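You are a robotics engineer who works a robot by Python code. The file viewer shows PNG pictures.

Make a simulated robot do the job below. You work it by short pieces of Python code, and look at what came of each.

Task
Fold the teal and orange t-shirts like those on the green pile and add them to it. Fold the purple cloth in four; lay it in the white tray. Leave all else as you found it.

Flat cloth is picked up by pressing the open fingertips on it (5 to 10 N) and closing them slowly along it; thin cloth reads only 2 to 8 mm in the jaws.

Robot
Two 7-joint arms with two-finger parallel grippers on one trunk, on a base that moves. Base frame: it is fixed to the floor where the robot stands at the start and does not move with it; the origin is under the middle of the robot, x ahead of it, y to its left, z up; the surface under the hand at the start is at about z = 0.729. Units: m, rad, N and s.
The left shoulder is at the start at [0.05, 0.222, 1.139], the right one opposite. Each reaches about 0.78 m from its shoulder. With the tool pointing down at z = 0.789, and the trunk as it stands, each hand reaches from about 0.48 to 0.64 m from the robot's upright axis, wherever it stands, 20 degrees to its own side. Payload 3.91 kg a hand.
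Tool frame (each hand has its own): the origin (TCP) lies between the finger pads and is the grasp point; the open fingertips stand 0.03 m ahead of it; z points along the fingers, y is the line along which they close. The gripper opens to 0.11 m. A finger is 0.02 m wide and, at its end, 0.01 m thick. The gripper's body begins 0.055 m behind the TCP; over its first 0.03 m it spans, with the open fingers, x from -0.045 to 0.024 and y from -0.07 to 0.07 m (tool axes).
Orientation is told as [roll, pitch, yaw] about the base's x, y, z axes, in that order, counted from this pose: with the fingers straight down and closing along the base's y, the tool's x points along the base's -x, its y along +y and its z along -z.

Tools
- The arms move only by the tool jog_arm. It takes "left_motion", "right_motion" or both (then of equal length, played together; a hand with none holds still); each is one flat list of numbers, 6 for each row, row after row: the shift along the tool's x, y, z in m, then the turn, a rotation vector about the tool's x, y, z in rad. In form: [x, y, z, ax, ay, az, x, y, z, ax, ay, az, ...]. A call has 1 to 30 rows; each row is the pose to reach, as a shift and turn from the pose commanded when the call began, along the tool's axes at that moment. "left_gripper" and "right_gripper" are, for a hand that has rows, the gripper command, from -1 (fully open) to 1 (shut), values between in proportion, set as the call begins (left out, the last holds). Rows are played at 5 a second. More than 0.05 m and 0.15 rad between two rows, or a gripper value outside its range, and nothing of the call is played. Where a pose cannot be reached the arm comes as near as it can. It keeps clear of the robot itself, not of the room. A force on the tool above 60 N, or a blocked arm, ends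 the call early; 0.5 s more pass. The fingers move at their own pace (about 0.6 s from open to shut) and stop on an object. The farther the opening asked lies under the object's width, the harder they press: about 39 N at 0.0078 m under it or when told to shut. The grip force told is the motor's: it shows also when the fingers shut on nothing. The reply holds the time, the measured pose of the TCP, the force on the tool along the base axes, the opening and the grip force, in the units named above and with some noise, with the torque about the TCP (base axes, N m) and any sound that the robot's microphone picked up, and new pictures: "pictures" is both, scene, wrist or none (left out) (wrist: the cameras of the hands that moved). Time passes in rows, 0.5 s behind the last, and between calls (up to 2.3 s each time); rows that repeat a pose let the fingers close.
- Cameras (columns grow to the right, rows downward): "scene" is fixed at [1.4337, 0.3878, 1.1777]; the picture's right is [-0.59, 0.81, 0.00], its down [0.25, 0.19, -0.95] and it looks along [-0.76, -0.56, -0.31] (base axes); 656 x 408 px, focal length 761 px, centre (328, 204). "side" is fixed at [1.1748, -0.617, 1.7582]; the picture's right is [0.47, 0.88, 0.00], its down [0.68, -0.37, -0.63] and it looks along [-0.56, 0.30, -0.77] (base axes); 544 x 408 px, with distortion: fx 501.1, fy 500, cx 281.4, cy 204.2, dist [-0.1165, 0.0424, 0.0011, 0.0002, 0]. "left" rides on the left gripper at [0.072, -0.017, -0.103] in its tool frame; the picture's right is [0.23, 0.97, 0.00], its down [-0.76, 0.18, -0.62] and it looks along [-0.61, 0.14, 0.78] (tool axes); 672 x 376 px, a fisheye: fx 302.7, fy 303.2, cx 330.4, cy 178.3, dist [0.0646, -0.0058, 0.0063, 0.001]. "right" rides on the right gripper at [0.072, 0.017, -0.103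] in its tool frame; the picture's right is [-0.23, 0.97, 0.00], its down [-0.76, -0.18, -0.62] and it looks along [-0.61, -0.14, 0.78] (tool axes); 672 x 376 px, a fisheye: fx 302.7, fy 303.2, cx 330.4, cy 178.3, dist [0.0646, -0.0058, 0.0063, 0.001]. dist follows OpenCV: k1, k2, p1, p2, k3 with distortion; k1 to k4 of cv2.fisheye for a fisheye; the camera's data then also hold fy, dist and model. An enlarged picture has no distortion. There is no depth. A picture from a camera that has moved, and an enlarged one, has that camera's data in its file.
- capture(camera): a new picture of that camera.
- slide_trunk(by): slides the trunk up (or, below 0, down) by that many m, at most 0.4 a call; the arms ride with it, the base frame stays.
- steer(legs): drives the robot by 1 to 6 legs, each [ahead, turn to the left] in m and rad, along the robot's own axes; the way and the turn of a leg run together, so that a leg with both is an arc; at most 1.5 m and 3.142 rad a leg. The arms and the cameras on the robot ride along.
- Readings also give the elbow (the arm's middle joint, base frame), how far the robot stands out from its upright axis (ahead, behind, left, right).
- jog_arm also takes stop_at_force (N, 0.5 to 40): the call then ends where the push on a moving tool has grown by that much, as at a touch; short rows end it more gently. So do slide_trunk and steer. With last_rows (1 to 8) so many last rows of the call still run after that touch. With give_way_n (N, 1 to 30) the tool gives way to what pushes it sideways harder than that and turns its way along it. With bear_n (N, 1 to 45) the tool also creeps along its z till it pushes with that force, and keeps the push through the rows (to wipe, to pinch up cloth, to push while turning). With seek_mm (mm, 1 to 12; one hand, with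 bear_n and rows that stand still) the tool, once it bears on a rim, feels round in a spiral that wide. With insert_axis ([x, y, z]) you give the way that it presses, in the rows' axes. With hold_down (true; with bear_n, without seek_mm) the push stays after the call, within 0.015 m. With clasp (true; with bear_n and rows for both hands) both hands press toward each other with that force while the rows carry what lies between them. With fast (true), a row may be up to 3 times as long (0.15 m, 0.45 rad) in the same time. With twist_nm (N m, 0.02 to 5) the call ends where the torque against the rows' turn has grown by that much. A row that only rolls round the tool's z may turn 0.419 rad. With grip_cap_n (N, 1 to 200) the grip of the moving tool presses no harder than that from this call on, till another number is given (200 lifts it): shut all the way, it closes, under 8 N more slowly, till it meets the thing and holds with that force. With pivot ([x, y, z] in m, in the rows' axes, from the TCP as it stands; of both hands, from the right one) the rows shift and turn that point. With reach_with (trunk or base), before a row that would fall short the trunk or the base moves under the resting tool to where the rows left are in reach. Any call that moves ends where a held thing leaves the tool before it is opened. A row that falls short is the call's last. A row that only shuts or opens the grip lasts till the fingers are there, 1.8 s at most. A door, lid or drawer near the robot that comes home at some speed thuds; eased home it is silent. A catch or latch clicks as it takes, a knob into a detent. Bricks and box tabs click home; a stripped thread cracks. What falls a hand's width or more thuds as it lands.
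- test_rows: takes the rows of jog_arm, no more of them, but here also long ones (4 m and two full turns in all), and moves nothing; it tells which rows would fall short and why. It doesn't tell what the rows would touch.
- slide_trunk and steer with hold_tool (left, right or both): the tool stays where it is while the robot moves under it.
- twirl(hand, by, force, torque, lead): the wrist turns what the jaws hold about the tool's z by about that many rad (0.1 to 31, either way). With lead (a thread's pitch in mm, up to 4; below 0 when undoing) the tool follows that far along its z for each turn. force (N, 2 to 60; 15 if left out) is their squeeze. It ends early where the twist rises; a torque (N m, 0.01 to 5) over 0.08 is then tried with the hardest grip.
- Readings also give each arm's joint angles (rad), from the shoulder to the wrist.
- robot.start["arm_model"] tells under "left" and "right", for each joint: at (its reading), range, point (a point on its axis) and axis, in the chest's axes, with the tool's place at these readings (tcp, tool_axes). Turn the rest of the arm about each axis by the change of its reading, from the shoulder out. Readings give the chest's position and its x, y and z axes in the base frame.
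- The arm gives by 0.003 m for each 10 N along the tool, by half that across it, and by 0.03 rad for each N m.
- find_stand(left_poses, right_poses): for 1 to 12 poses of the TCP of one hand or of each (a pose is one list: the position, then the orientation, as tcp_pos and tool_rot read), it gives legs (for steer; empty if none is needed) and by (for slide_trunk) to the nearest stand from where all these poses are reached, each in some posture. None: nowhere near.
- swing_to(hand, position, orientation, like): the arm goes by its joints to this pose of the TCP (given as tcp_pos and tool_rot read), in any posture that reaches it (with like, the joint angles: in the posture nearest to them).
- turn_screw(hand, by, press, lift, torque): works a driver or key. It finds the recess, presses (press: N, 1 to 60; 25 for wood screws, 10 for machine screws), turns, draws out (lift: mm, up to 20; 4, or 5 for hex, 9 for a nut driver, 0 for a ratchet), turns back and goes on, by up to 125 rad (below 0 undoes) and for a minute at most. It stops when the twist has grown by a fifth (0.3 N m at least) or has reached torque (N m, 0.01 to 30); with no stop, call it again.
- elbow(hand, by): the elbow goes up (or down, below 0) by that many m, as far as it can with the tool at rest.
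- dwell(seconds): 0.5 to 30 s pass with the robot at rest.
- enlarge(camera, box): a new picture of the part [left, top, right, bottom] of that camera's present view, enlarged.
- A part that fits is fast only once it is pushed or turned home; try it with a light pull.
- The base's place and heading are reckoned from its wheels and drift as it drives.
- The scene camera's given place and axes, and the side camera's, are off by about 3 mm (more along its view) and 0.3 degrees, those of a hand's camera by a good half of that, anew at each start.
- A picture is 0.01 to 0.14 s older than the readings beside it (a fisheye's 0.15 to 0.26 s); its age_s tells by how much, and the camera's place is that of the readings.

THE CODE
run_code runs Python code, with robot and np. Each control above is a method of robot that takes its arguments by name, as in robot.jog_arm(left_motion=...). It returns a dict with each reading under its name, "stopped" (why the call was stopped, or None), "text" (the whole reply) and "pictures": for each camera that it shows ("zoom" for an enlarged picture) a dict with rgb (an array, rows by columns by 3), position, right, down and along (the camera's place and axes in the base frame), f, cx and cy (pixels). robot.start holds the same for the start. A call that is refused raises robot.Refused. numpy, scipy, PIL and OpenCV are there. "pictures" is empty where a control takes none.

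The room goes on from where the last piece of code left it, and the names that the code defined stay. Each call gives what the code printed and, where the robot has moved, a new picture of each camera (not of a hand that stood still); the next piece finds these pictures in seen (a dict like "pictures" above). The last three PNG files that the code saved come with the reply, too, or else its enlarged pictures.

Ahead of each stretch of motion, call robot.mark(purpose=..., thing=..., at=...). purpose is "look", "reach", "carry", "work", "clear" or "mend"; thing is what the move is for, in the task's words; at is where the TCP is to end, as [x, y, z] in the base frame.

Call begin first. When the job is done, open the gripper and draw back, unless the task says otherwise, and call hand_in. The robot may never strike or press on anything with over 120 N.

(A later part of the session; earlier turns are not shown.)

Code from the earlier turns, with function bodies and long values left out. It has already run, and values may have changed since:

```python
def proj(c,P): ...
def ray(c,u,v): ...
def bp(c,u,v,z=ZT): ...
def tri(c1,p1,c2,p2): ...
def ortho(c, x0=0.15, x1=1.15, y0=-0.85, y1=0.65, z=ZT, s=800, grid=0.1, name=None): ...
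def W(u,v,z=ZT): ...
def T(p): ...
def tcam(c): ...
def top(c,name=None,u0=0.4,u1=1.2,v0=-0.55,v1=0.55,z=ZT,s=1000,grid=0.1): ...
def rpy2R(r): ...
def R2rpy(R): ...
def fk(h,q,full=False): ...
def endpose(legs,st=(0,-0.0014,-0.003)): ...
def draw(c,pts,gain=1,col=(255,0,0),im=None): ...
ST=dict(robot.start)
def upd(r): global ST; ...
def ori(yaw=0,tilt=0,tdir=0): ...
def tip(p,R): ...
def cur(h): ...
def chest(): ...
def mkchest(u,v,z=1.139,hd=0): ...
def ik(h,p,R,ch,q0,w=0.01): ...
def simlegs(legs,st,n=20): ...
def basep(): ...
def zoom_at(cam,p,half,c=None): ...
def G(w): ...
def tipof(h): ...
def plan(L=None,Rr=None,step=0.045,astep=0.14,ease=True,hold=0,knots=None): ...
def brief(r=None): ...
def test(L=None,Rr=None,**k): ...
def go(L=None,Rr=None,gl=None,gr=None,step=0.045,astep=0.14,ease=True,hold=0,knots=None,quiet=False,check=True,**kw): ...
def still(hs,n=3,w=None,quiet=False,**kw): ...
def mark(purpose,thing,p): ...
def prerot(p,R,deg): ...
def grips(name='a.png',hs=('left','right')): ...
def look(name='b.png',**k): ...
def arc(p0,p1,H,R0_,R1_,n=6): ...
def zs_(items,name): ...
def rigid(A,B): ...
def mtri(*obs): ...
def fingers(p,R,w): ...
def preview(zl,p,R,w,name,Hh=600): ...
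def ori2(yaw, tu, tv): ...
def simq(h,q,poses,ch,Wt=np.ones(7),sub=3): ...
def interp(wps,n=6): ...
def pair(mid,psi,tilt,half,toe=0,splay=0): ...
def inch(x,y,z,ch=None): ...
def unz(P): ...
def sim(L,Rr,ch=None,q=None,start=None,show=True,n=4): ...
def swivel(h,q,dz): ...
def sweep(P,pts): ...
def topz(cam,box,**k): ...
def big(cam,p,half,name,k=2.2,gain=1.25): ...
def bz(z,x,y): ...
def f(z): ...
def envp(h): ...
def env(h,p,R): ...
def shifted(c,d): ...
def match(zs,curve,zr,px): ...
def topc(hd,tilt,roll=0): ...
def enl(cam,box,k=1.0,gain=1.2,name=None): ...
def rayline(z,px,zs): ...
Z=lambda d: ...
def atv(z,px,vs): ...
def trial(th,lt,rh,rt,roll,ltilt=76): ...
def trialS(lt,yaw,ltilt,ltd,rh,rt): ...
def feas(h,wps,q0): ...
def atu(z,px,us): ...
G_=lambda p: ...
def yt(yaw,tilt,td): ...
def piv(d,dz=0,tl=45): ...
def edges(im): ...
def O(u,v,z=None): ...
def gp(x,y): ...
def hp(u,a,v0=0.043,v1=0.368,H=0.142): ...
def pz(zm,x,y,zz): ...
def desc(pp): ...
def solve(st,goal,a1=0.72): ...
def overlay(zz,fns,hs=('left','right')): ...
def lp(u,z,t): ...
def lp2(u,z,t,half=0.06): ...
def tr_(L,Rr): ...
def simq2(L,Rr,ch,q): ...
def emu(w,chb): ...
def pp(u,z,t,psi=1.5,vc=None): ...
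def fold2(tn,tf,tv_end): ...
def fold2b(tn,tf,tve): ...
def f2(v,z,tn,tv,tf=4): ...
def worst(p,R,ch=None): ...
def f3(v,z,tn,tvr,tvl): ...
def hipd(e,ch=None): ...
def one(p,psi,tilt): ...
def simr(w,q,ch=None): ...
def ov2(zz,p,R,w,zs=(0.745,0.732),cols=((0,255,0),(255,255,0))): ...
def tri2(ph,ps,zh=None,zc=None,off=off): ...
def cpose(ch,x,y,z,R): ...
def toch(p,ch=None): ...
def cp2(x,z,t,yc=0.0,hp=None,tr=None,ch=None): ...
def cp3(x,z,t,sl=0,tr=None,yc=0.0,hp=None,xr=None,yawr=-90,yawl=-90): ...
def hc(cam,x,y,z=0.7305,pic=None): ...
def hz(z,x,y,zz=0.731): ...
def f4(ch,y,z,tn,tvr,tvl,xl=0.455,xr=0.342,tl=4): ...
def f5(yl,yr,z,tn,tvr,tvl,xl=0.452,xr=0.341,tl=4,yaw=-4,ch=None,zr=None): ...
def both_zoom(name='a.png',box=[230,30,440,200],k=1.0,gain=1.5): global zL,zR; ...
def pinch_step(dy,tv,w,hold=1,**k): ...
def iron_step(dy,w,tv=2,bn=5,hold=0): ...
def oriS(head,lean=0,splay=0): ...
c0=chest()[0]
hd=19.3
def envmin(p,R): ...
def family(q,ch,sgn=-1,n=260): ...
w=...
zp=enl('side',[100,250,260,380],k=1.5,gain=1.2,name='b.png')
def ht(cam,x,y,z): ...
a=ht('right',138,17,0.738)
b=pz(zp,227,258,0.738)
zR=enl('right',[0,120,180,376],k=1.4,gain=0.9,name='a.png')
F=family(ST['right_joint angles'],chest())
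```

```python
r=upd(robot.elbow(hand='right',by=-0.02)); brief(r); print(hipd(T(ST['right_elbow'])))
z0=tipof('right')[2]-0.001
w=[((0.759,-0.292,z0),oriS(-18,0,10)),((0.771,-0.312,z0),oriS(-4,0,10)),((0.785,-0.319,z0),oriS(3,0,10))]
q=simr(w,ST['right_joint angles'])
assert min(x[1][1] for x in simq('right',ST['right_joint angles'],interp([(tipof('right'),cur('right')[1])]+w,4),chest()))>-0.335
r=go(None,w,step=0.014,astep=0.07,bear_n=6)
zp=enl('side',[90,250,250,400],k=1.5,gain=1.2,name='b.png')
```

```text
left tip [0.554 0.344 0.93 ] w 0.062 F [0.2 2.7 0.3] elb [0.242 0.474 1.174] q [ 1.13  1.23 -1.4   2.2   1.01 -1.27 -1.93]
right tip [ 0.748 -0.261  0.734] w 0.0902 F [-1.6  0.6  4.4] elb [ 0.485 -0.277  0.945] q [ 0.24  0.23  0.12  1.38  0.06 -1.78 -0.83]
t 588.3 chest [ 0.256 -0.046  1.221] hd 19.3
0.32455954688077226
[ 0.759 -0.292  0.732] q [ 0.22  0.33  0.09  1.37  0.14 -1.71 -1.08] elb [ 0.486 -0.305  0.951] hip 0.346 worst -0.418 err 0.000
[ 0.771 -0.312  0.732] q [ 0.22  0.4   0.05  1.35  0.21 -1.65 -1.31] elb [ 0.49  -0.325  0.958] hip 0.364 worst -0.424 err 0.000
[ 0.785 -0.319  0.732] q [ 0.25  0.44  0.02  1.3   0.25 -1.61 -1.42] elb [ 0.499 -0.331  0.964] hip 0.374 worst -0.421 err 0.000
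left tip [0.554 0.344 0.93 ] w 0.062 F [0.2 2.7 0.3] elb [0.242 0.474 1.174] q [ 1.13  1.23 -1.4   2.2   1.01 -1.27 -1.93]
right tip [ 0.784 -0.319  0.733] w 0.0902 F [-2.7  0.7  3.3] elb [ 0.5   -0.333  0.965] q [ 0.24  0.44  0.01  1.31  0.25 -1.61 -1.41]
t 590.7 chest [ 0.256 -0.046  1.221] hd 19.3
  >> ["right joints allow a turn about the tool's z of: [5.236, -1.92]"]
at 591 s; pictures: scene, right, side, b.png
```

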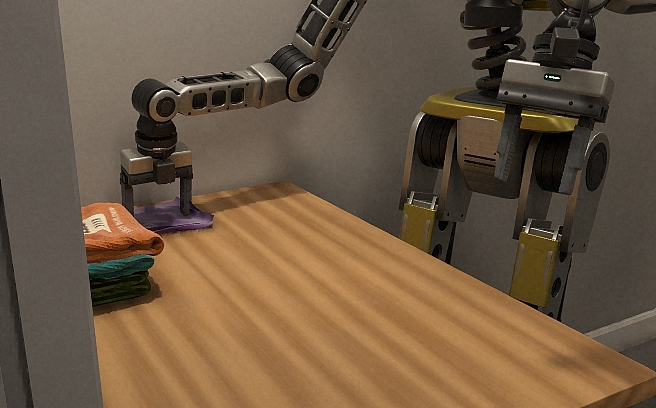

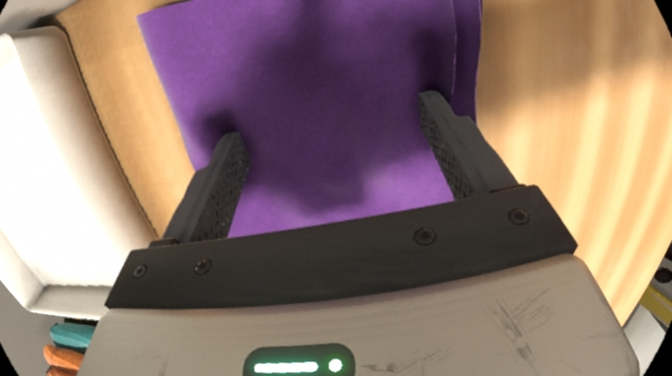

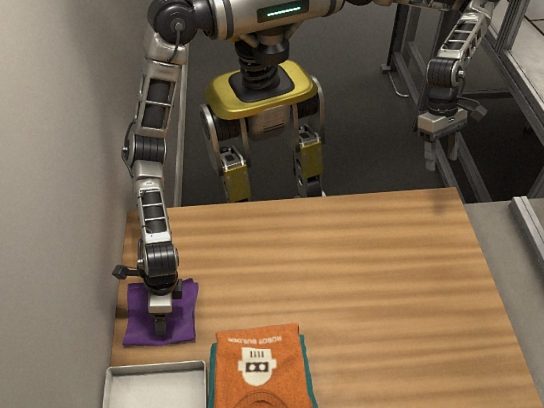

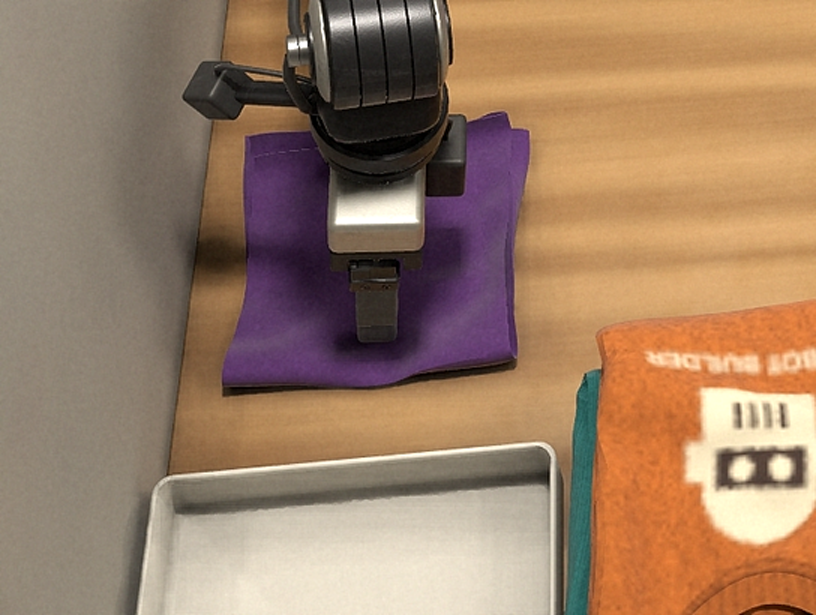

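```python
print('F2 odo',ht('right',138,15,0.738),ht('right',165,95,0.738),ht('right',194,168,0.738),'tray base',ht('right',68,35,0.729),ht('right',158,235,0.729),'rim',ht('right',8,36,0.768))
print('true corners',[pz(zp,*x,0.736) for x in [(223,385),(517,358),(529,130),(246,136)]])
P1=[((0.80,-0.319,0.76),oriS(3,0,10)),((0.85,-0.317,0.755),oriS(2,-1.5,9)),((0.851,-0.317,0.733),oriS(2,-1.5,9)),((0.836,-0.317,0.733),oriS(2,-3,9))]
P2=[((0.855,-0.317,0.765),oriS(1,8,9)),((0.89,-0.316,0.797),oriS(0,18,9)),((0.93,-0.315,0.805),oriS(-2,26,9)),((0.985,-0.314,0.79),oriS(-4,33,9))]
P3=[((1.03,-0.312,0.768),oriS(-5,38,9)),((1.075,-0.311,0.748),oriS(-5,40,9))]
q=simr(P1+P2,ST['right_joint angles'])
for zt in (1.19,1.16,1.13,1.10,1.06): o=simq('right',q,[(tip(*P2[-1]),P2[-1][1])],mkchest(c0[0],c0[1],zt,hd))[-1]; q=o[0]; print(zt,q.round(2),o[1].round(3))
simr(P3,q,mkchest(c0[0],c0[1],1.06,hd))
for p,R in P1+P2+P3:
    E=env('right',p,R); i=E[:,2].argmin(); print(p,'v %.3f..%.3f'%(E[:,1].min(),E[:,1].max()),'lowest',E[i].round(3))
```

```text
F2 odo [ 0.866 -0.397  0.738] [ 0.865 -0.354  0.738] [ 0.863 -0.311  0.738] tray base [ 0.927 -0.407  0.729] [ 0.922 -0.261  0.729] rim [ 0.93  -0.413  0.768]
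true corners [array([ 0.853, -0.416,  0.736]), array([ 0.853, -0.257,  0.736]), array([ 0.709, -0.252,  0.736]), array([ 0.697, -0.419,  0.736])]
[ 0.8   -0.319  0.76 ] q [ 0.3   0.46  0.01  1.31  0.27 -1.67 -1.43] elb [ 0.514 -0.333  0.973] hip 0.385 worst -0.423 err 0.000
[ 0.85  -0.317  0.755] q [ 0.55  0.44 -0.04  0.94  0.24 -1.57 -1.49] elb [ 0.569 -0.307  1.002] hip 0.407 worst -0.376 err 0.000
[ 0.851 -0.317  0.733] q [ 0.57  0.43 -0.05  0.84  0.23 -1.48 -1.5 ] elb [ 0.573 -0.301  1.004] hip 0.406 worst -0.362 err 0.000
[ 0.836 -0.317  0.733] q [ 0.53  0.43 -0.04  0.91  0.24 -1.54 -1.48] elb [ 0.562 -0.306  0.997] hip 0.401 worst -0.372 err 0.000
[ 0.855 -0.317  0.765] q [ 0.41  0.46  0.    1.18  0.24 -1.51 -1.43] elb [ 0.538 -0.323  0.984] hip 0.394 worst -0.407 err 0.000
[ 0.89  -0.316  0.797] q [ 0.4   0.47  0.02  1.26  0.22 -1.42 -1.41] elb [ 0.537 -0.327  0.985] hip 0.397 worst -0.417 err 0.000
[ 0.93  -0.315  0.805] q [ 0.46  0.46  0.01  1.17  0.17 -1.25 -1.39] elb [ 0.549 -0.319  0.99 ] hip 0.399 worst -0.406 err 0.000
[ 0.985 -0.314  0.79 ] q [ 0.62  0.42 -0.03  0.84  0.09 -0.96 -1.37] elb [ 0.582 -0.295  1.011] hip 0.409 worst -0.359 err 0.000
1.19 [ 0.61  0.44 -0.02  0.96  0.11 -1.07 -1.37] [ 0.58  -0.302  0.98 ]
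1.16 [ 0.61  0.45 -0.02  1.05  0.12 -1.17 -1.38] [ 0.581 -0.307  0.953]
1.13 [ 0.63  0.47 -0.01  1.13  0.13 -1.25 -1.39] [ 0.584 -0.31   0.927]
1.1 [ 0.66  0.49 -0.01  1.19  0.14 -1.34 -1.4 ] [ 0.59  -0.313  0.904]
1.06 [ 0.71  0.5  -0.    1.24  0.15 -1.44 -1.42] [ 0.599 -0.315  0.875]
[ 1.03  -0.312  0.768] q [ 0.8   0.47 -0.04  0.98  0.1  -1.18 -1.4 ] elb [ 0.614 -0.298  0.889] hip 0.437 worst -0.377 err 0.000
[ 1.075 -0.311  0.748] q [ 1.05  0.42 -0.1   0.47  0.05 -0.87 -1.44] elb [ 0.649 -0.27   0.941] hip 0.452 worst -0.305 err 0.000
(0.8, -0.319, 0.76) v -0.405..-0.243 lowest [ 0.867 -0.256  0.836]
(0.85, -0.317, 0.755) v -0.404..-0.245 lowest [ 0.92  -0.257  0.83 ]
(0.851, -0.317, 0.733) v -0.404..-0.245 lowest [ 0.921 -0.257  0.808]
(0.836, -0.317, 0.733) v -0.404..-0.245 lowest [ 0.908 -0.257  0.806]
(0.855, -0.317, 0.765) v -0.405..-0.245 lowest [ 0.773 -0.262  0.831]
(0.89, -0.316, 0.797) v -0.405..-0.244 lowest [ 0.797 -0.262  0.848]
(0.93, -0.315, 0.805) v -0.402..-0.243 lowest [ 0.832 -0.26   0.843]
(0.985, -0.314, 0.79) v -0.399..-0.241 lowest [ 0.884 -0.257  0.816]
(1.03, -0.312, 0.768) v -0.396..-0.238 lowest [ 0.927 -0.255  0.785]
(1.075, -0.311, 0.748) v -0.396..-0.236 lowest [ 0.971 -0.254  0.761]
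at 591 s; pictures: none, as the robot has not moved
```

```python
mark('reach','purple cloth',(0.85,-0.317,0.733))
r=go(None,[((0.787,-0.319,0.752),oriS(3,0,10))],step=0.02,ease=False,quiet=True)
RP=oriS(2,-2,8.5)
r=go(None,[((0.825,-0.318,0.762),oriS(2,-1,9)),((0.850,-0.317,0.752),RP),((0.8505,-0.317,0.738),RP)],gr=0.045,step=0.018,quiet=True)
r=still(['right'],n=3,bear_n=7)
zR=enl('right',[200,0,460,200],k=1.2,gain=1.3,name='a.png')
zp=enl('side',[110,290,220,380],k=1.5,gain=1.3,name='b.png')
```

```text
left tip [0.554 0.344 0.931] w 0.062 F [ 0.6  2.4 -0.2] elb [0.242 0.474 1.174] q [ 1.13  1.23 -1.4   2.2   1.01 -1.27 -1.93]
right tip [ 0.851 -0.318  0.732] w 0.045 F [-1.6  1.6  6. ] elb [ 0.574 -0.302  1.005] q [ 0.58  0.43 -0.06  0.83  0.24 -1.48 -1.5 ]
t 593.9 chest [ 0.256 -0.046  1.221] hd 19.3
  >> ["right joints allow a turn about the tool's z of: [4.887, -1.571]"]
at 594 s; pictures: scene, right, side, a.png, b.png
```

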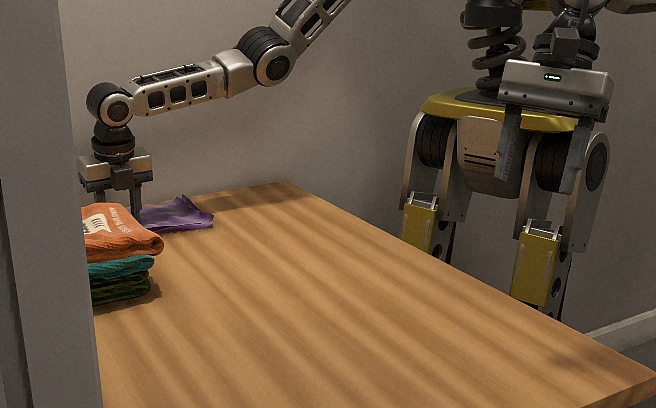

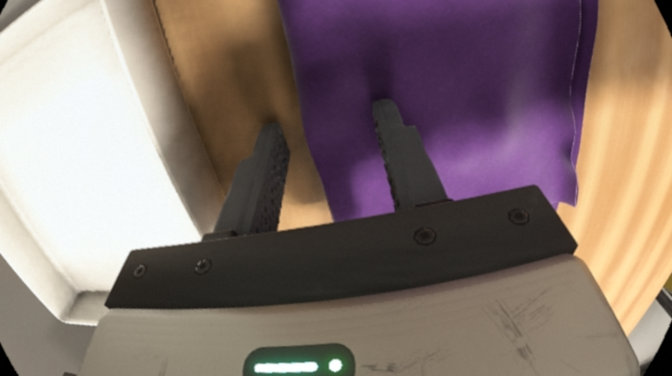

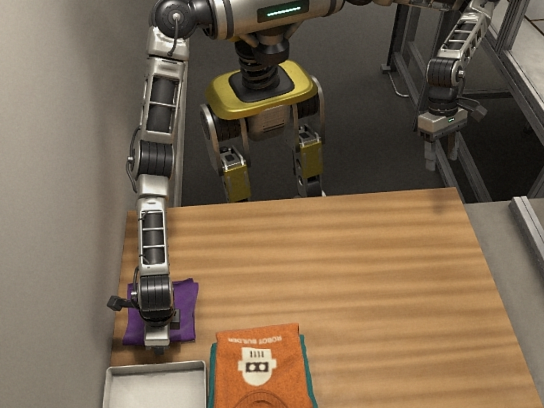

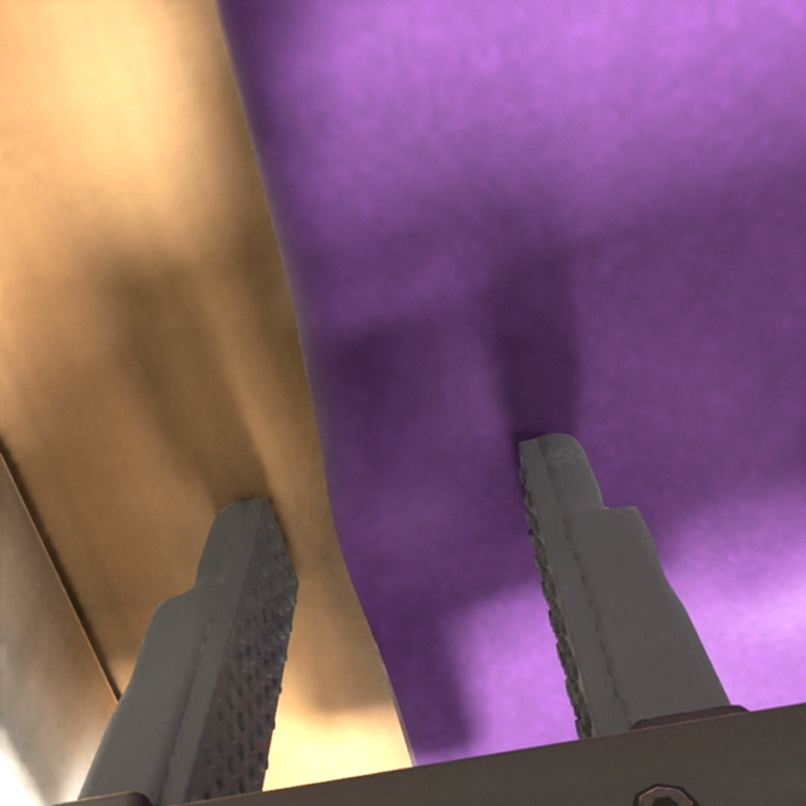

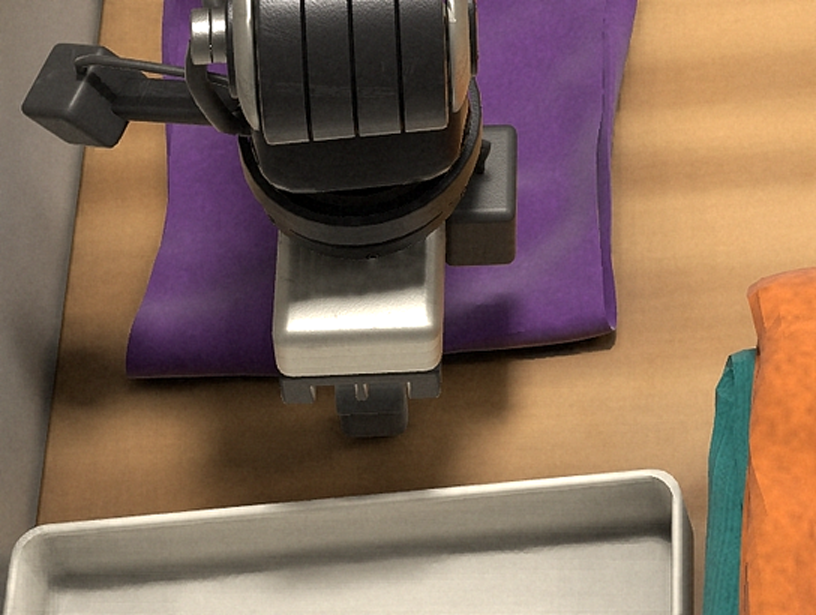

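```python
p=tipof('right')
r=go(None,[(p+np.array([-0.009,-0.0003,0]),oriS(2,-3,8.5))],gr=0.018,step=0.0035,ease=False,hold=1,bear_n=7)
zR=enl('right',[200,0,460,200],k=1.2,gain=1.3,name='a.png')
zp=enl('side',[110,290,220,380],k=1.5,gain=1.3,name='b.png')
```

```text
left tip [0.554 0.344 0.93 ] w 0.062 F [ 0.8  2.3 -0.3] elb [0.242 0.474 1.174] q [ 1.13  1.23 -1.4   2.2   1.01 -1.27 -1.93]
right tip [ 0.844 -0.318  0.732] w 0.0167 F [ 1.6 -0.3  7. ] elb [ 0.572 -0.304  1.003] q [ 0.56  0.44 -0.05  0.84  0.26 -1.5  -1.5 ]
t 595.1 chest [ 0.256 -0.046  1.221] hd 19.3
  >> ["right joints allow a turn about the tool's z of: [4.887, -1.745]"]
at 595 s; pictures: scene, right, side, a.png, b.png
```

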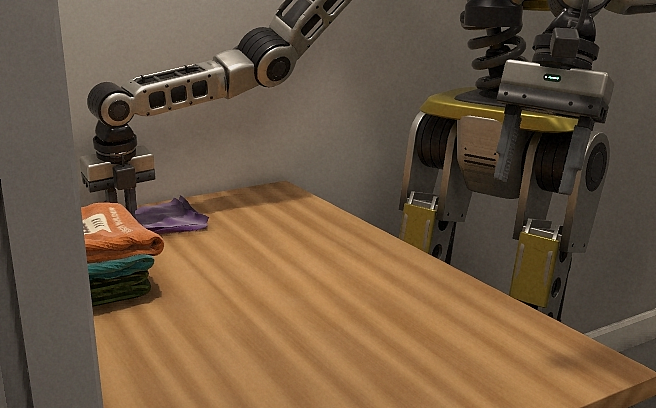

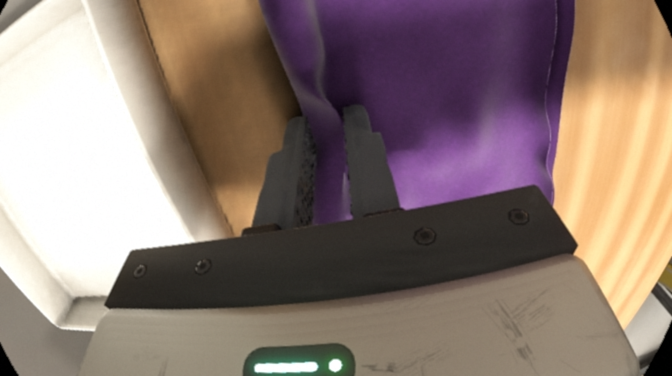

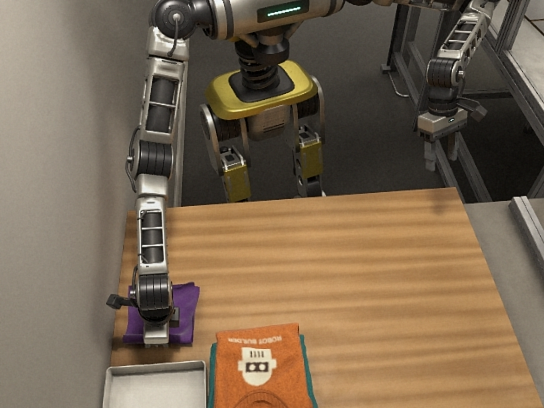

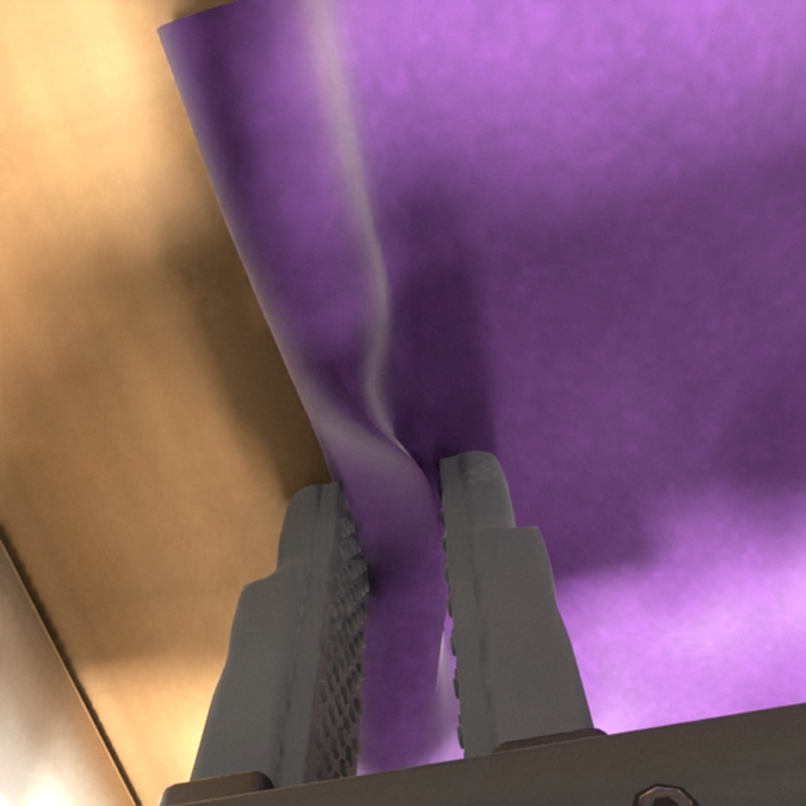

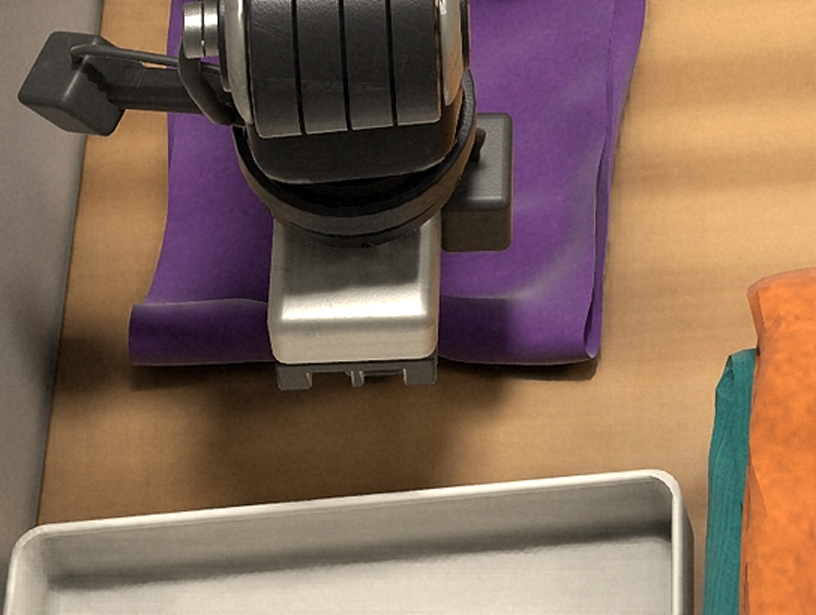

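```python
p=tipof('right')
r=go(None,[(p+np.array([-0.004,0,0]),oriS(2,-3,8.5))],gr=0.0,step=0.0035,ease=False,hold=3,bear_n=5,grip_cap_n=45)
print(r['text'])
zR=enl('right',[200,0,460,200],k=1.2,gain=1.3,name='a.png')
zp=enl('side',[110,270,220,370],k=1.5,gain=1.3,name='b.png')
zs=enl('scene',[100,160,240,250],k=1.3,gain=1.8,name='c.png')
```

```text
left tip [0.554 0.344 0.93 ] w 0.062 F [ 0.7  2.3 -0.3] elb [0.242 0.474 1.174] q [ 1.13  1.23 -1.4   2.2   1.01 -1.27 -1.93]
right tip [ 0.84  -0.319  0.734] w 0.0037 F [ 0.8 -1.4  7.7] elb [ 0.567 -0.306  1.   ] q [ 0.55  0.44 -0.06  0.88  0.26 -1.53 -1.49]
t 596.3 chest [ 0.256 -0.046  1.221] hd 19.3
  >> ["right joints allow a turn about the tool's z of: [4.887, -1.745]"]
t: 596.3
left_tcp_pos: [0.6338, 0.1042, 0.9587]
left_tool_rot: [0.066, 0.347, -3.018]
left_ft_force: [1.5, 1.9, -0.3]
left_mean force: [1.55, 1.85, -0.15]
left_ft_torque: [-0.03, 0.19, 0.08]
left_width: 0.062
left_grasp_force: 0.0
left_joint angles: [1.134, 1.23, -1.401, 2.203, 1.009, -1.267, -1.932]
left_elbow: [0.406, 0.344, 1.174]
right_tcp_pos: [0.6546, -0.6147, 0.7639]
right_tool_rot: [0.054, 0.155, 1.209]
right_ft_force: [0.2, -1.6, 7.7]
right_mean force: [1.02, -1.15, 7.04]
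right_ft_torque: [-0.11, -0.07, 0.22]
right_width: 0.0037
right_grasp_force: 38.8
right_joint angles: [0.545, 0.438, -0.056, 0.881, 0.255, -1.527, -1.489]
right_elbow: [0.405, -0.501, 1.0]
right joints allow a turn about the tool's z of: [4.887, -1.745]
trunk travel left (down, up): [-0.462, 0.02]
robot x, y, heading: [0.2172, -0.1427, -0.059]
stands out: [0.53, 0.29, 0.56, 0.52]
chest position: [0.2183, -0.1416, 1.2207]
chest axes: [[0.9983, -0.059, 0.0007], [0.059, 0.9983, -0.0006], [-0.0007, 0.0007, 1.0]]
stops so far: 3
at 596 s; pictures: scene, right, side, a.png, b.png, c.png
```

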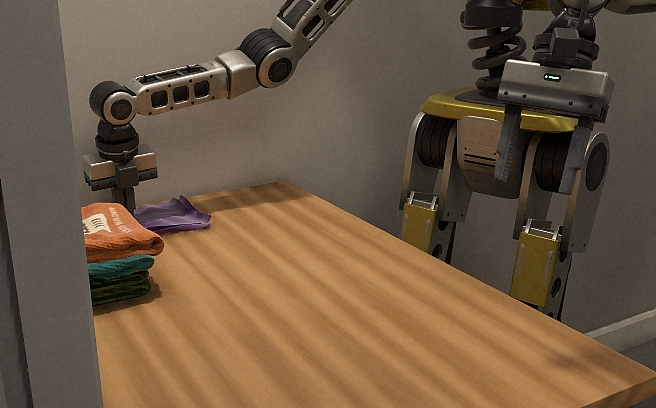

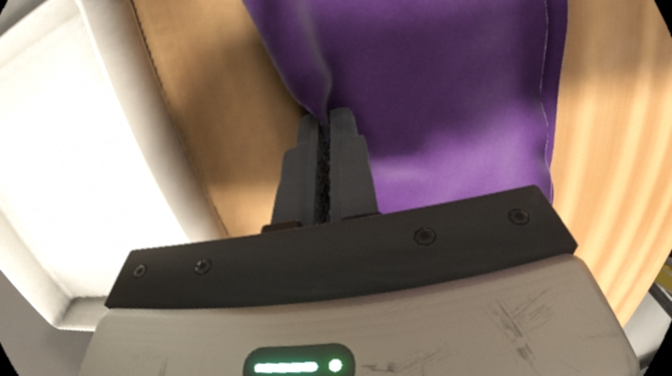

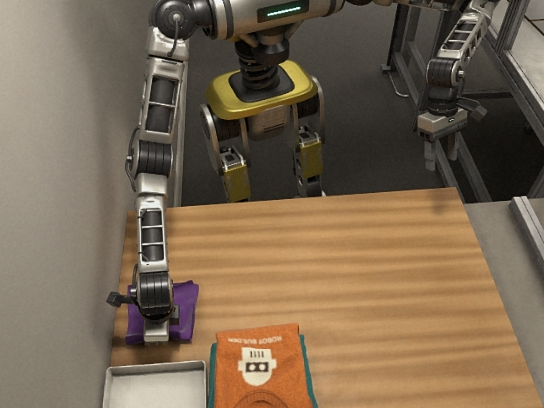

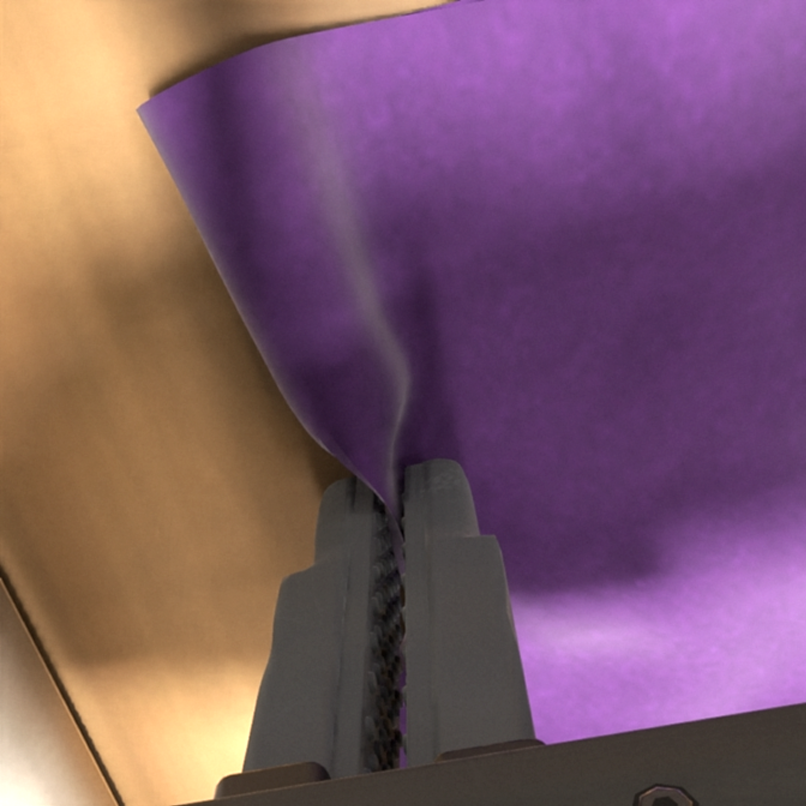

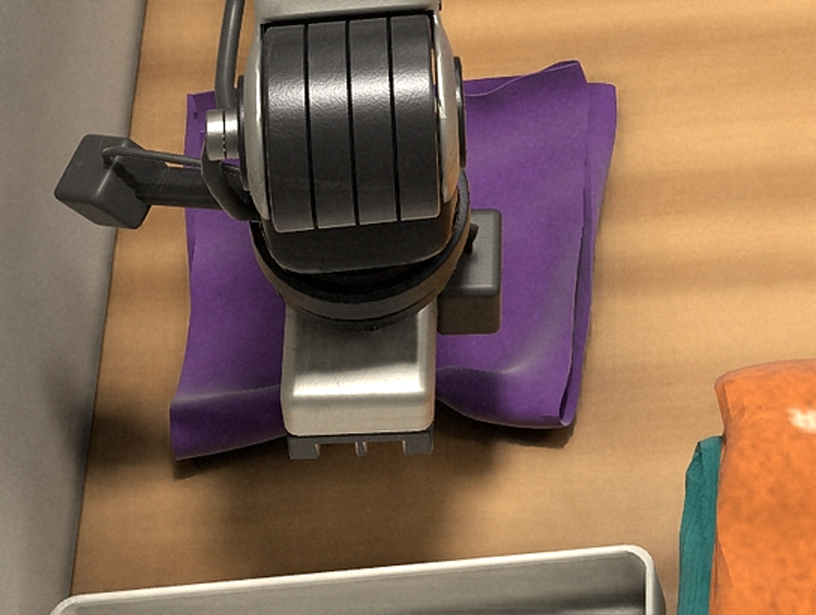

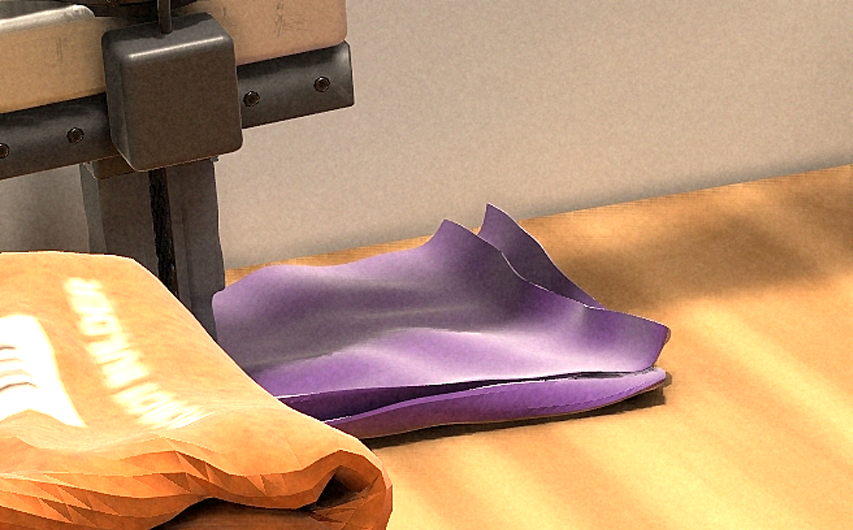

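```python
mark('carry','purple cloth',(1.075,-0.311,0.748))
w=[((0.848,-0.318,0.755),oriS(2,4,8.5)),((0.868,-0.317,0.782),oriS(1,14,8.5))]
simr(w,ST['right_joint angles'])
r=go(None,w,step=0.012,astep=0.08)
zR=enl('right',[170,0,500,230],k=1.2,gain=1.3,name='a.png')
zp=enl('side',[100,280,230,390],k=1.5,gain=1.3,name='b.png')
zs=enl('scene',[80,150,230,250],k=1.3,gain=1.8,name='c.png')
```

```text
[ 0.848 -0.318  0.755] q [ 0.44  0.46 -0.02  1.1   0.27 -1.52 -1.46] elb [ 0.546 -0.32   0.989] hip 0.398 worst -0.398 err 0.000
[ 0.868 -0.317  0.782] q [ 0.37  0.48  0.02  1.27  0.25 -1.46 -1.42] elb [ 0.529 -0.331  0.982] hip 0.395 worst -0.42 err 0.000
left tip [0.555 0.344 0.93 ] w 0.062 F [ 0.7  2.4 -0.1] elb [0.242 0.474 1.174] q [ 1.13  1.23 -1.4   2.2   1.01 -1.27 -1.93]
right tip [ 0.866 -0.316  0.777] w 0.0025 F [-1.  -0.5 -1.1] elb [ 0.528 -0.332  0.98 ] q [ 0.36  0.48  0.01  1.26  0.26 -1.45 -1.42]
t 598.0 chest [ 0.257 -0.047  1.221] hd 19.3
  >> ["right joints allow a turn about the tool's z of: [5.411, -1.92]"]
at 598 s; pictures: scene, right, side, a.png, b.png, c.png
```

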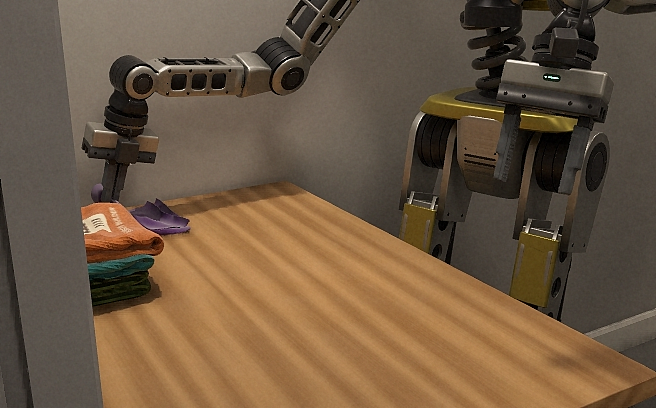

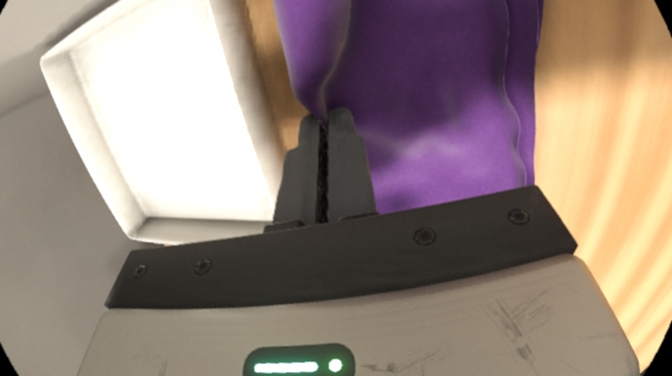

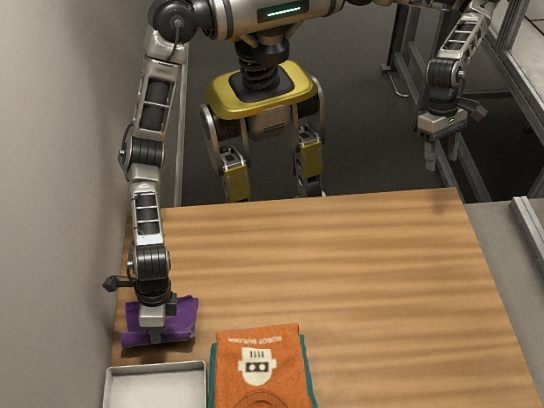

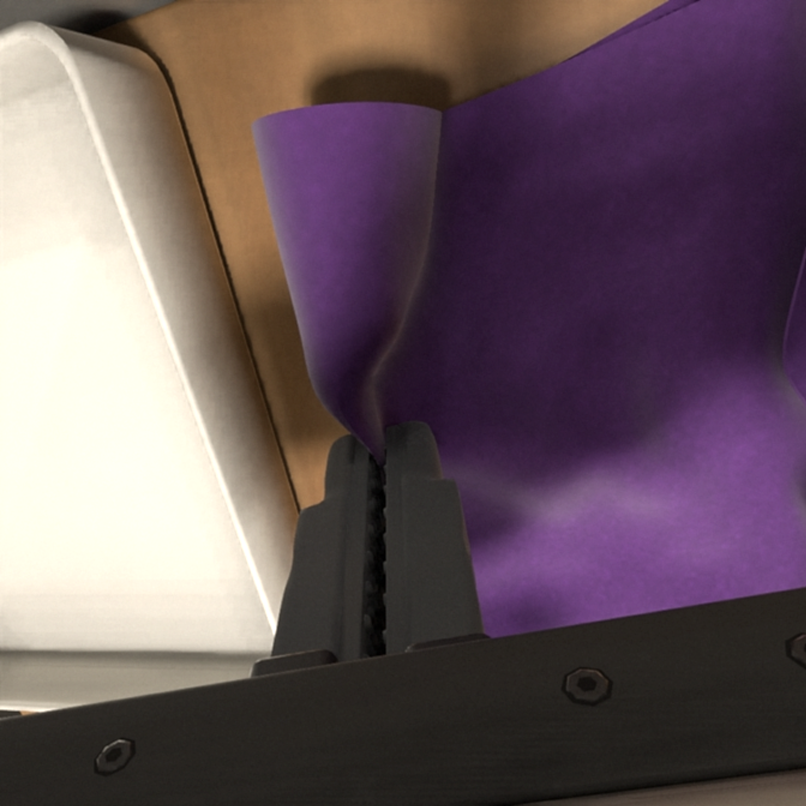

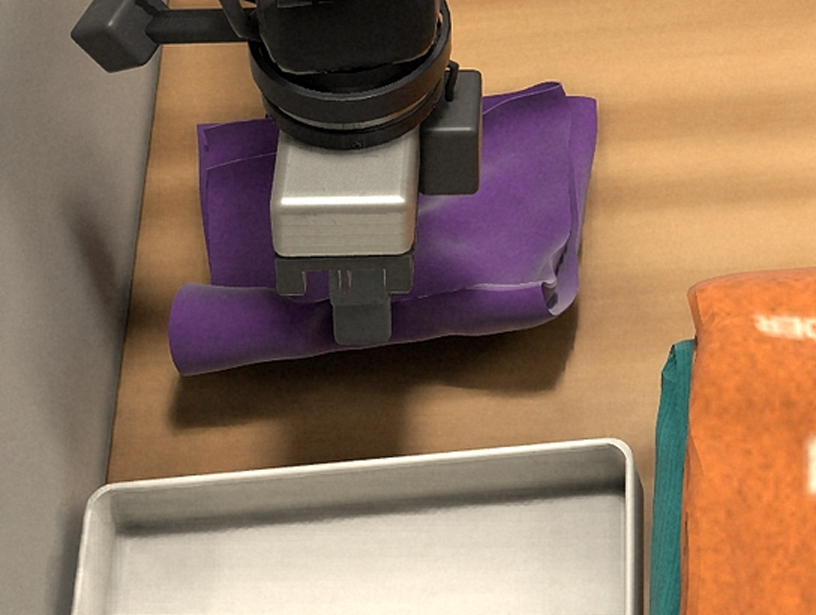

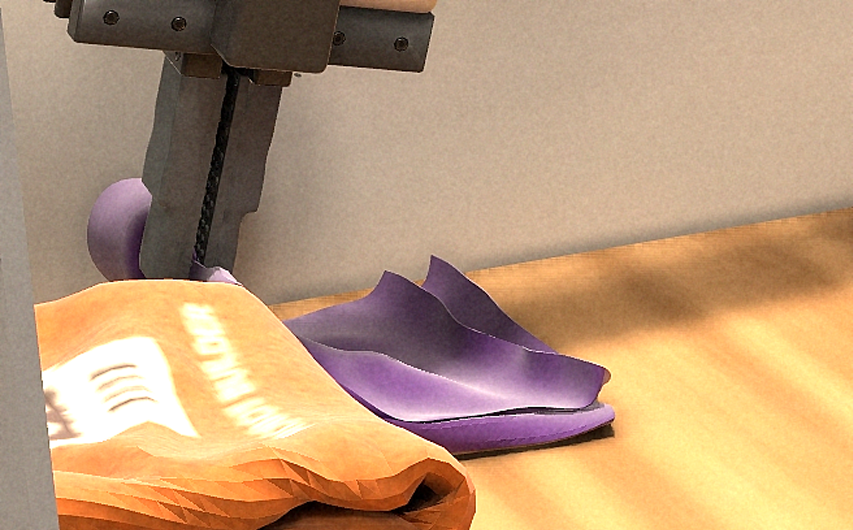

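```python
zp=enl('side',[160,290,215,355],k=1.6,gain=1.6,name='b.png')
zp2=enl('side',[110,295,165,360],k=1.6,gain=1.6,name='c.png')
zR=enl('right',[200,0,600,200],k=1.5,gain=1.8,name='a.png')
```

```text
at 598 s; pictures: b.png, c.png, a.png
```

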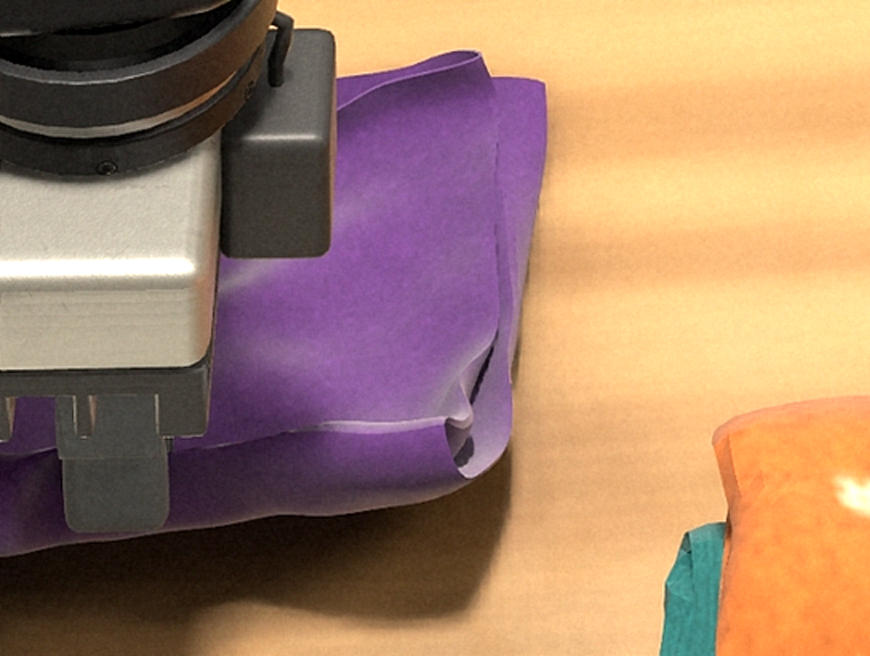

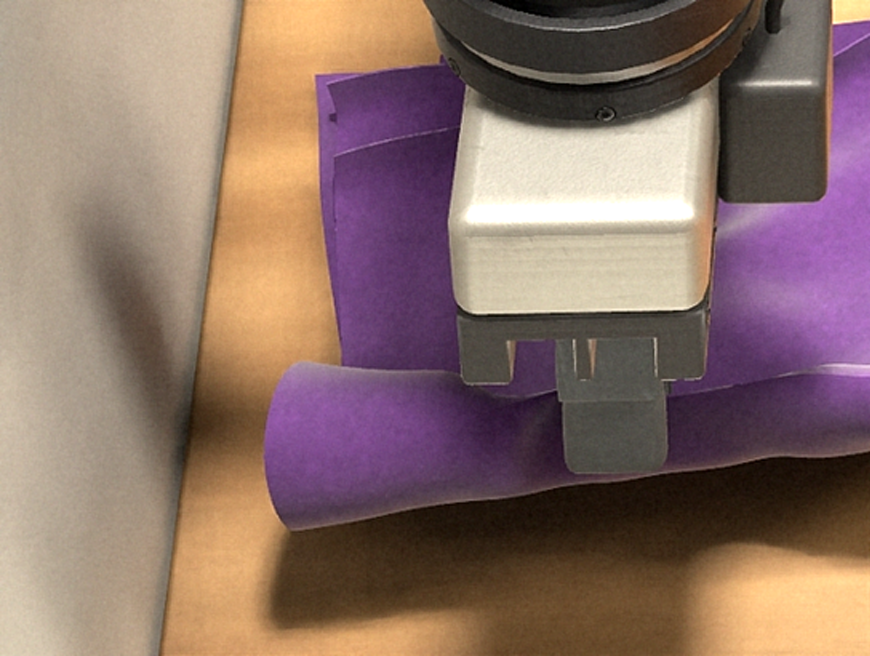

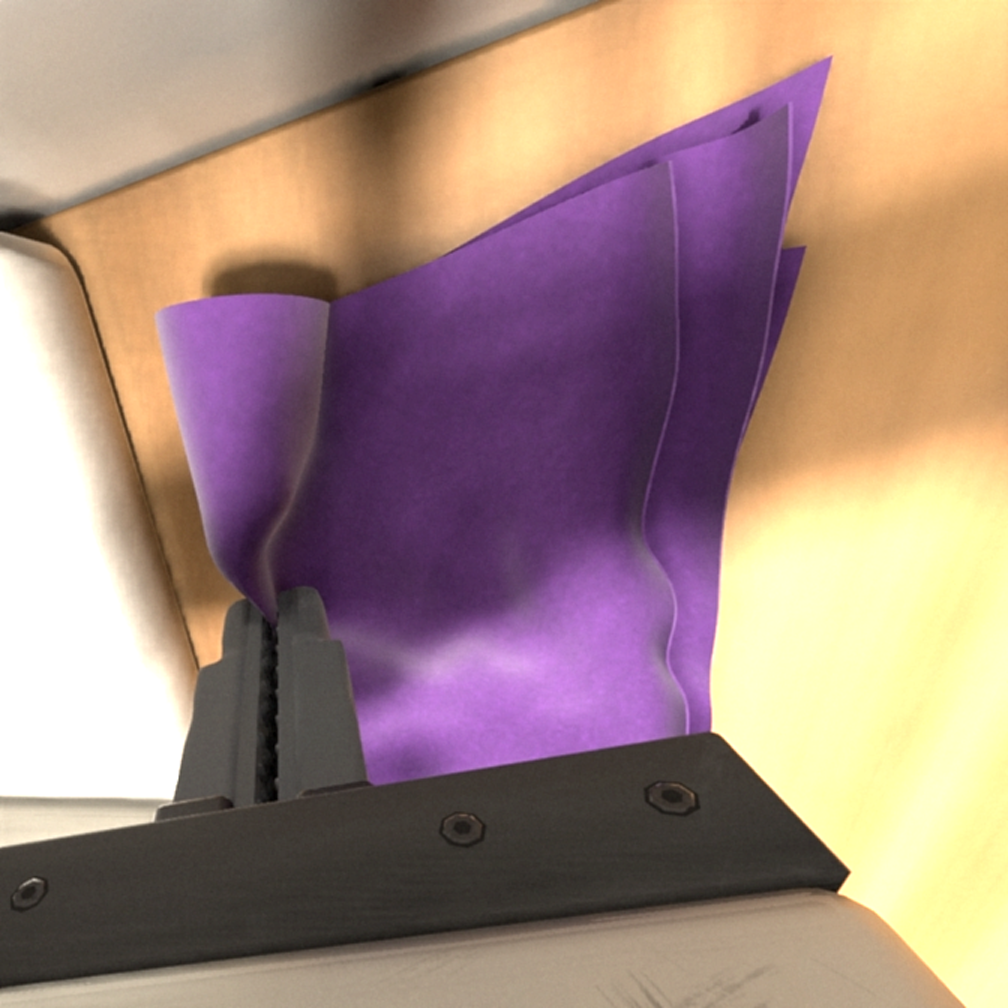

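```python
w=[((0.895,-0.316,0.793),oriS(0,20,8)),((0.935,-0.315,0.797),oriS(-1,27,7.5)),((0.972,-0.314,0.79),oriS(-2,31,7))]
simr(w,ST['right_joint angles'])
for p,R in w:
    E=env('right',p,R); i=E[:,2].argmin(); print(p,'v %.3f..%.3f'%(E[:,1].min(),E[:,1].max()),'lowest',E[i].round(3))
r=go(None,w,step=0.013,astep=0.08)
zR=enl('right',[170,0,560,260],k=1.2,gain=1.2,name='a.png')
zp=enl('side',[90,290,230,408],k=1.5,gain=1.2,name='b.png')
```

```text
[ 0.895 -0.316  0.793] q [ 0.39  0.48  0.02  1.26  0.24 -1.36 -1.41] elb [ 0.535 -0.33   0.984] hip 0.397 worst -0.419 err 0.000
[ 0.935 -0.315  0.797] q [ 0.45  0.46  0.01  1.14  0.21 -1.19 -1.41] elb [ 0.549 -0.321  0.99 ] hip 0.401 worst -0.405 err 0.000
[ 0.972 -0.314  0.79 ] q [ 0.57  0.44 -0.02  0.92  0.18 -1.02 -1.42] elb [ 0.573 -0.305  1.005] hip 0.408 worst -0.376 err 0.000
(0.895, -0.316, 0.793) v -0.407..-0.247 lowest [ 0.8   -0.264  0.842]
(0.935, -0.315, 0.797) v -0.407..-0.247 lowest [ 0.835 -0.263  0.835]
(0.972, -0.314, 0.79) v -0.405..-0.247 lowest [ 0.87  -0.261  0.821]
left tip [0.555 0.344 0.93 ] w 0.062 F [ 0.7  2.6 -0.3] elb [0.242 0.474 1.174] q [ 1.13  1.23 -1.4   2.2   1.01 -1.27 -1.93]
right tip [ 0.972 -0.314  0.79 ] w 0.0025 F [-1.7 -0.4 -1.1] elb [ 0.574 -0.306  1.006] q [ 0.57  0.44 -0.03  0.92  0.18 -1.02 -1.41]
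t 600.3 chest [ 0.257 -0.047  1.221] hd 19.3
  >> ["right joints allow a turn about the tool's z of: [5.411, -1.92]"]
at 600 s; pictures: scene, right, side, a.png, b.png
```

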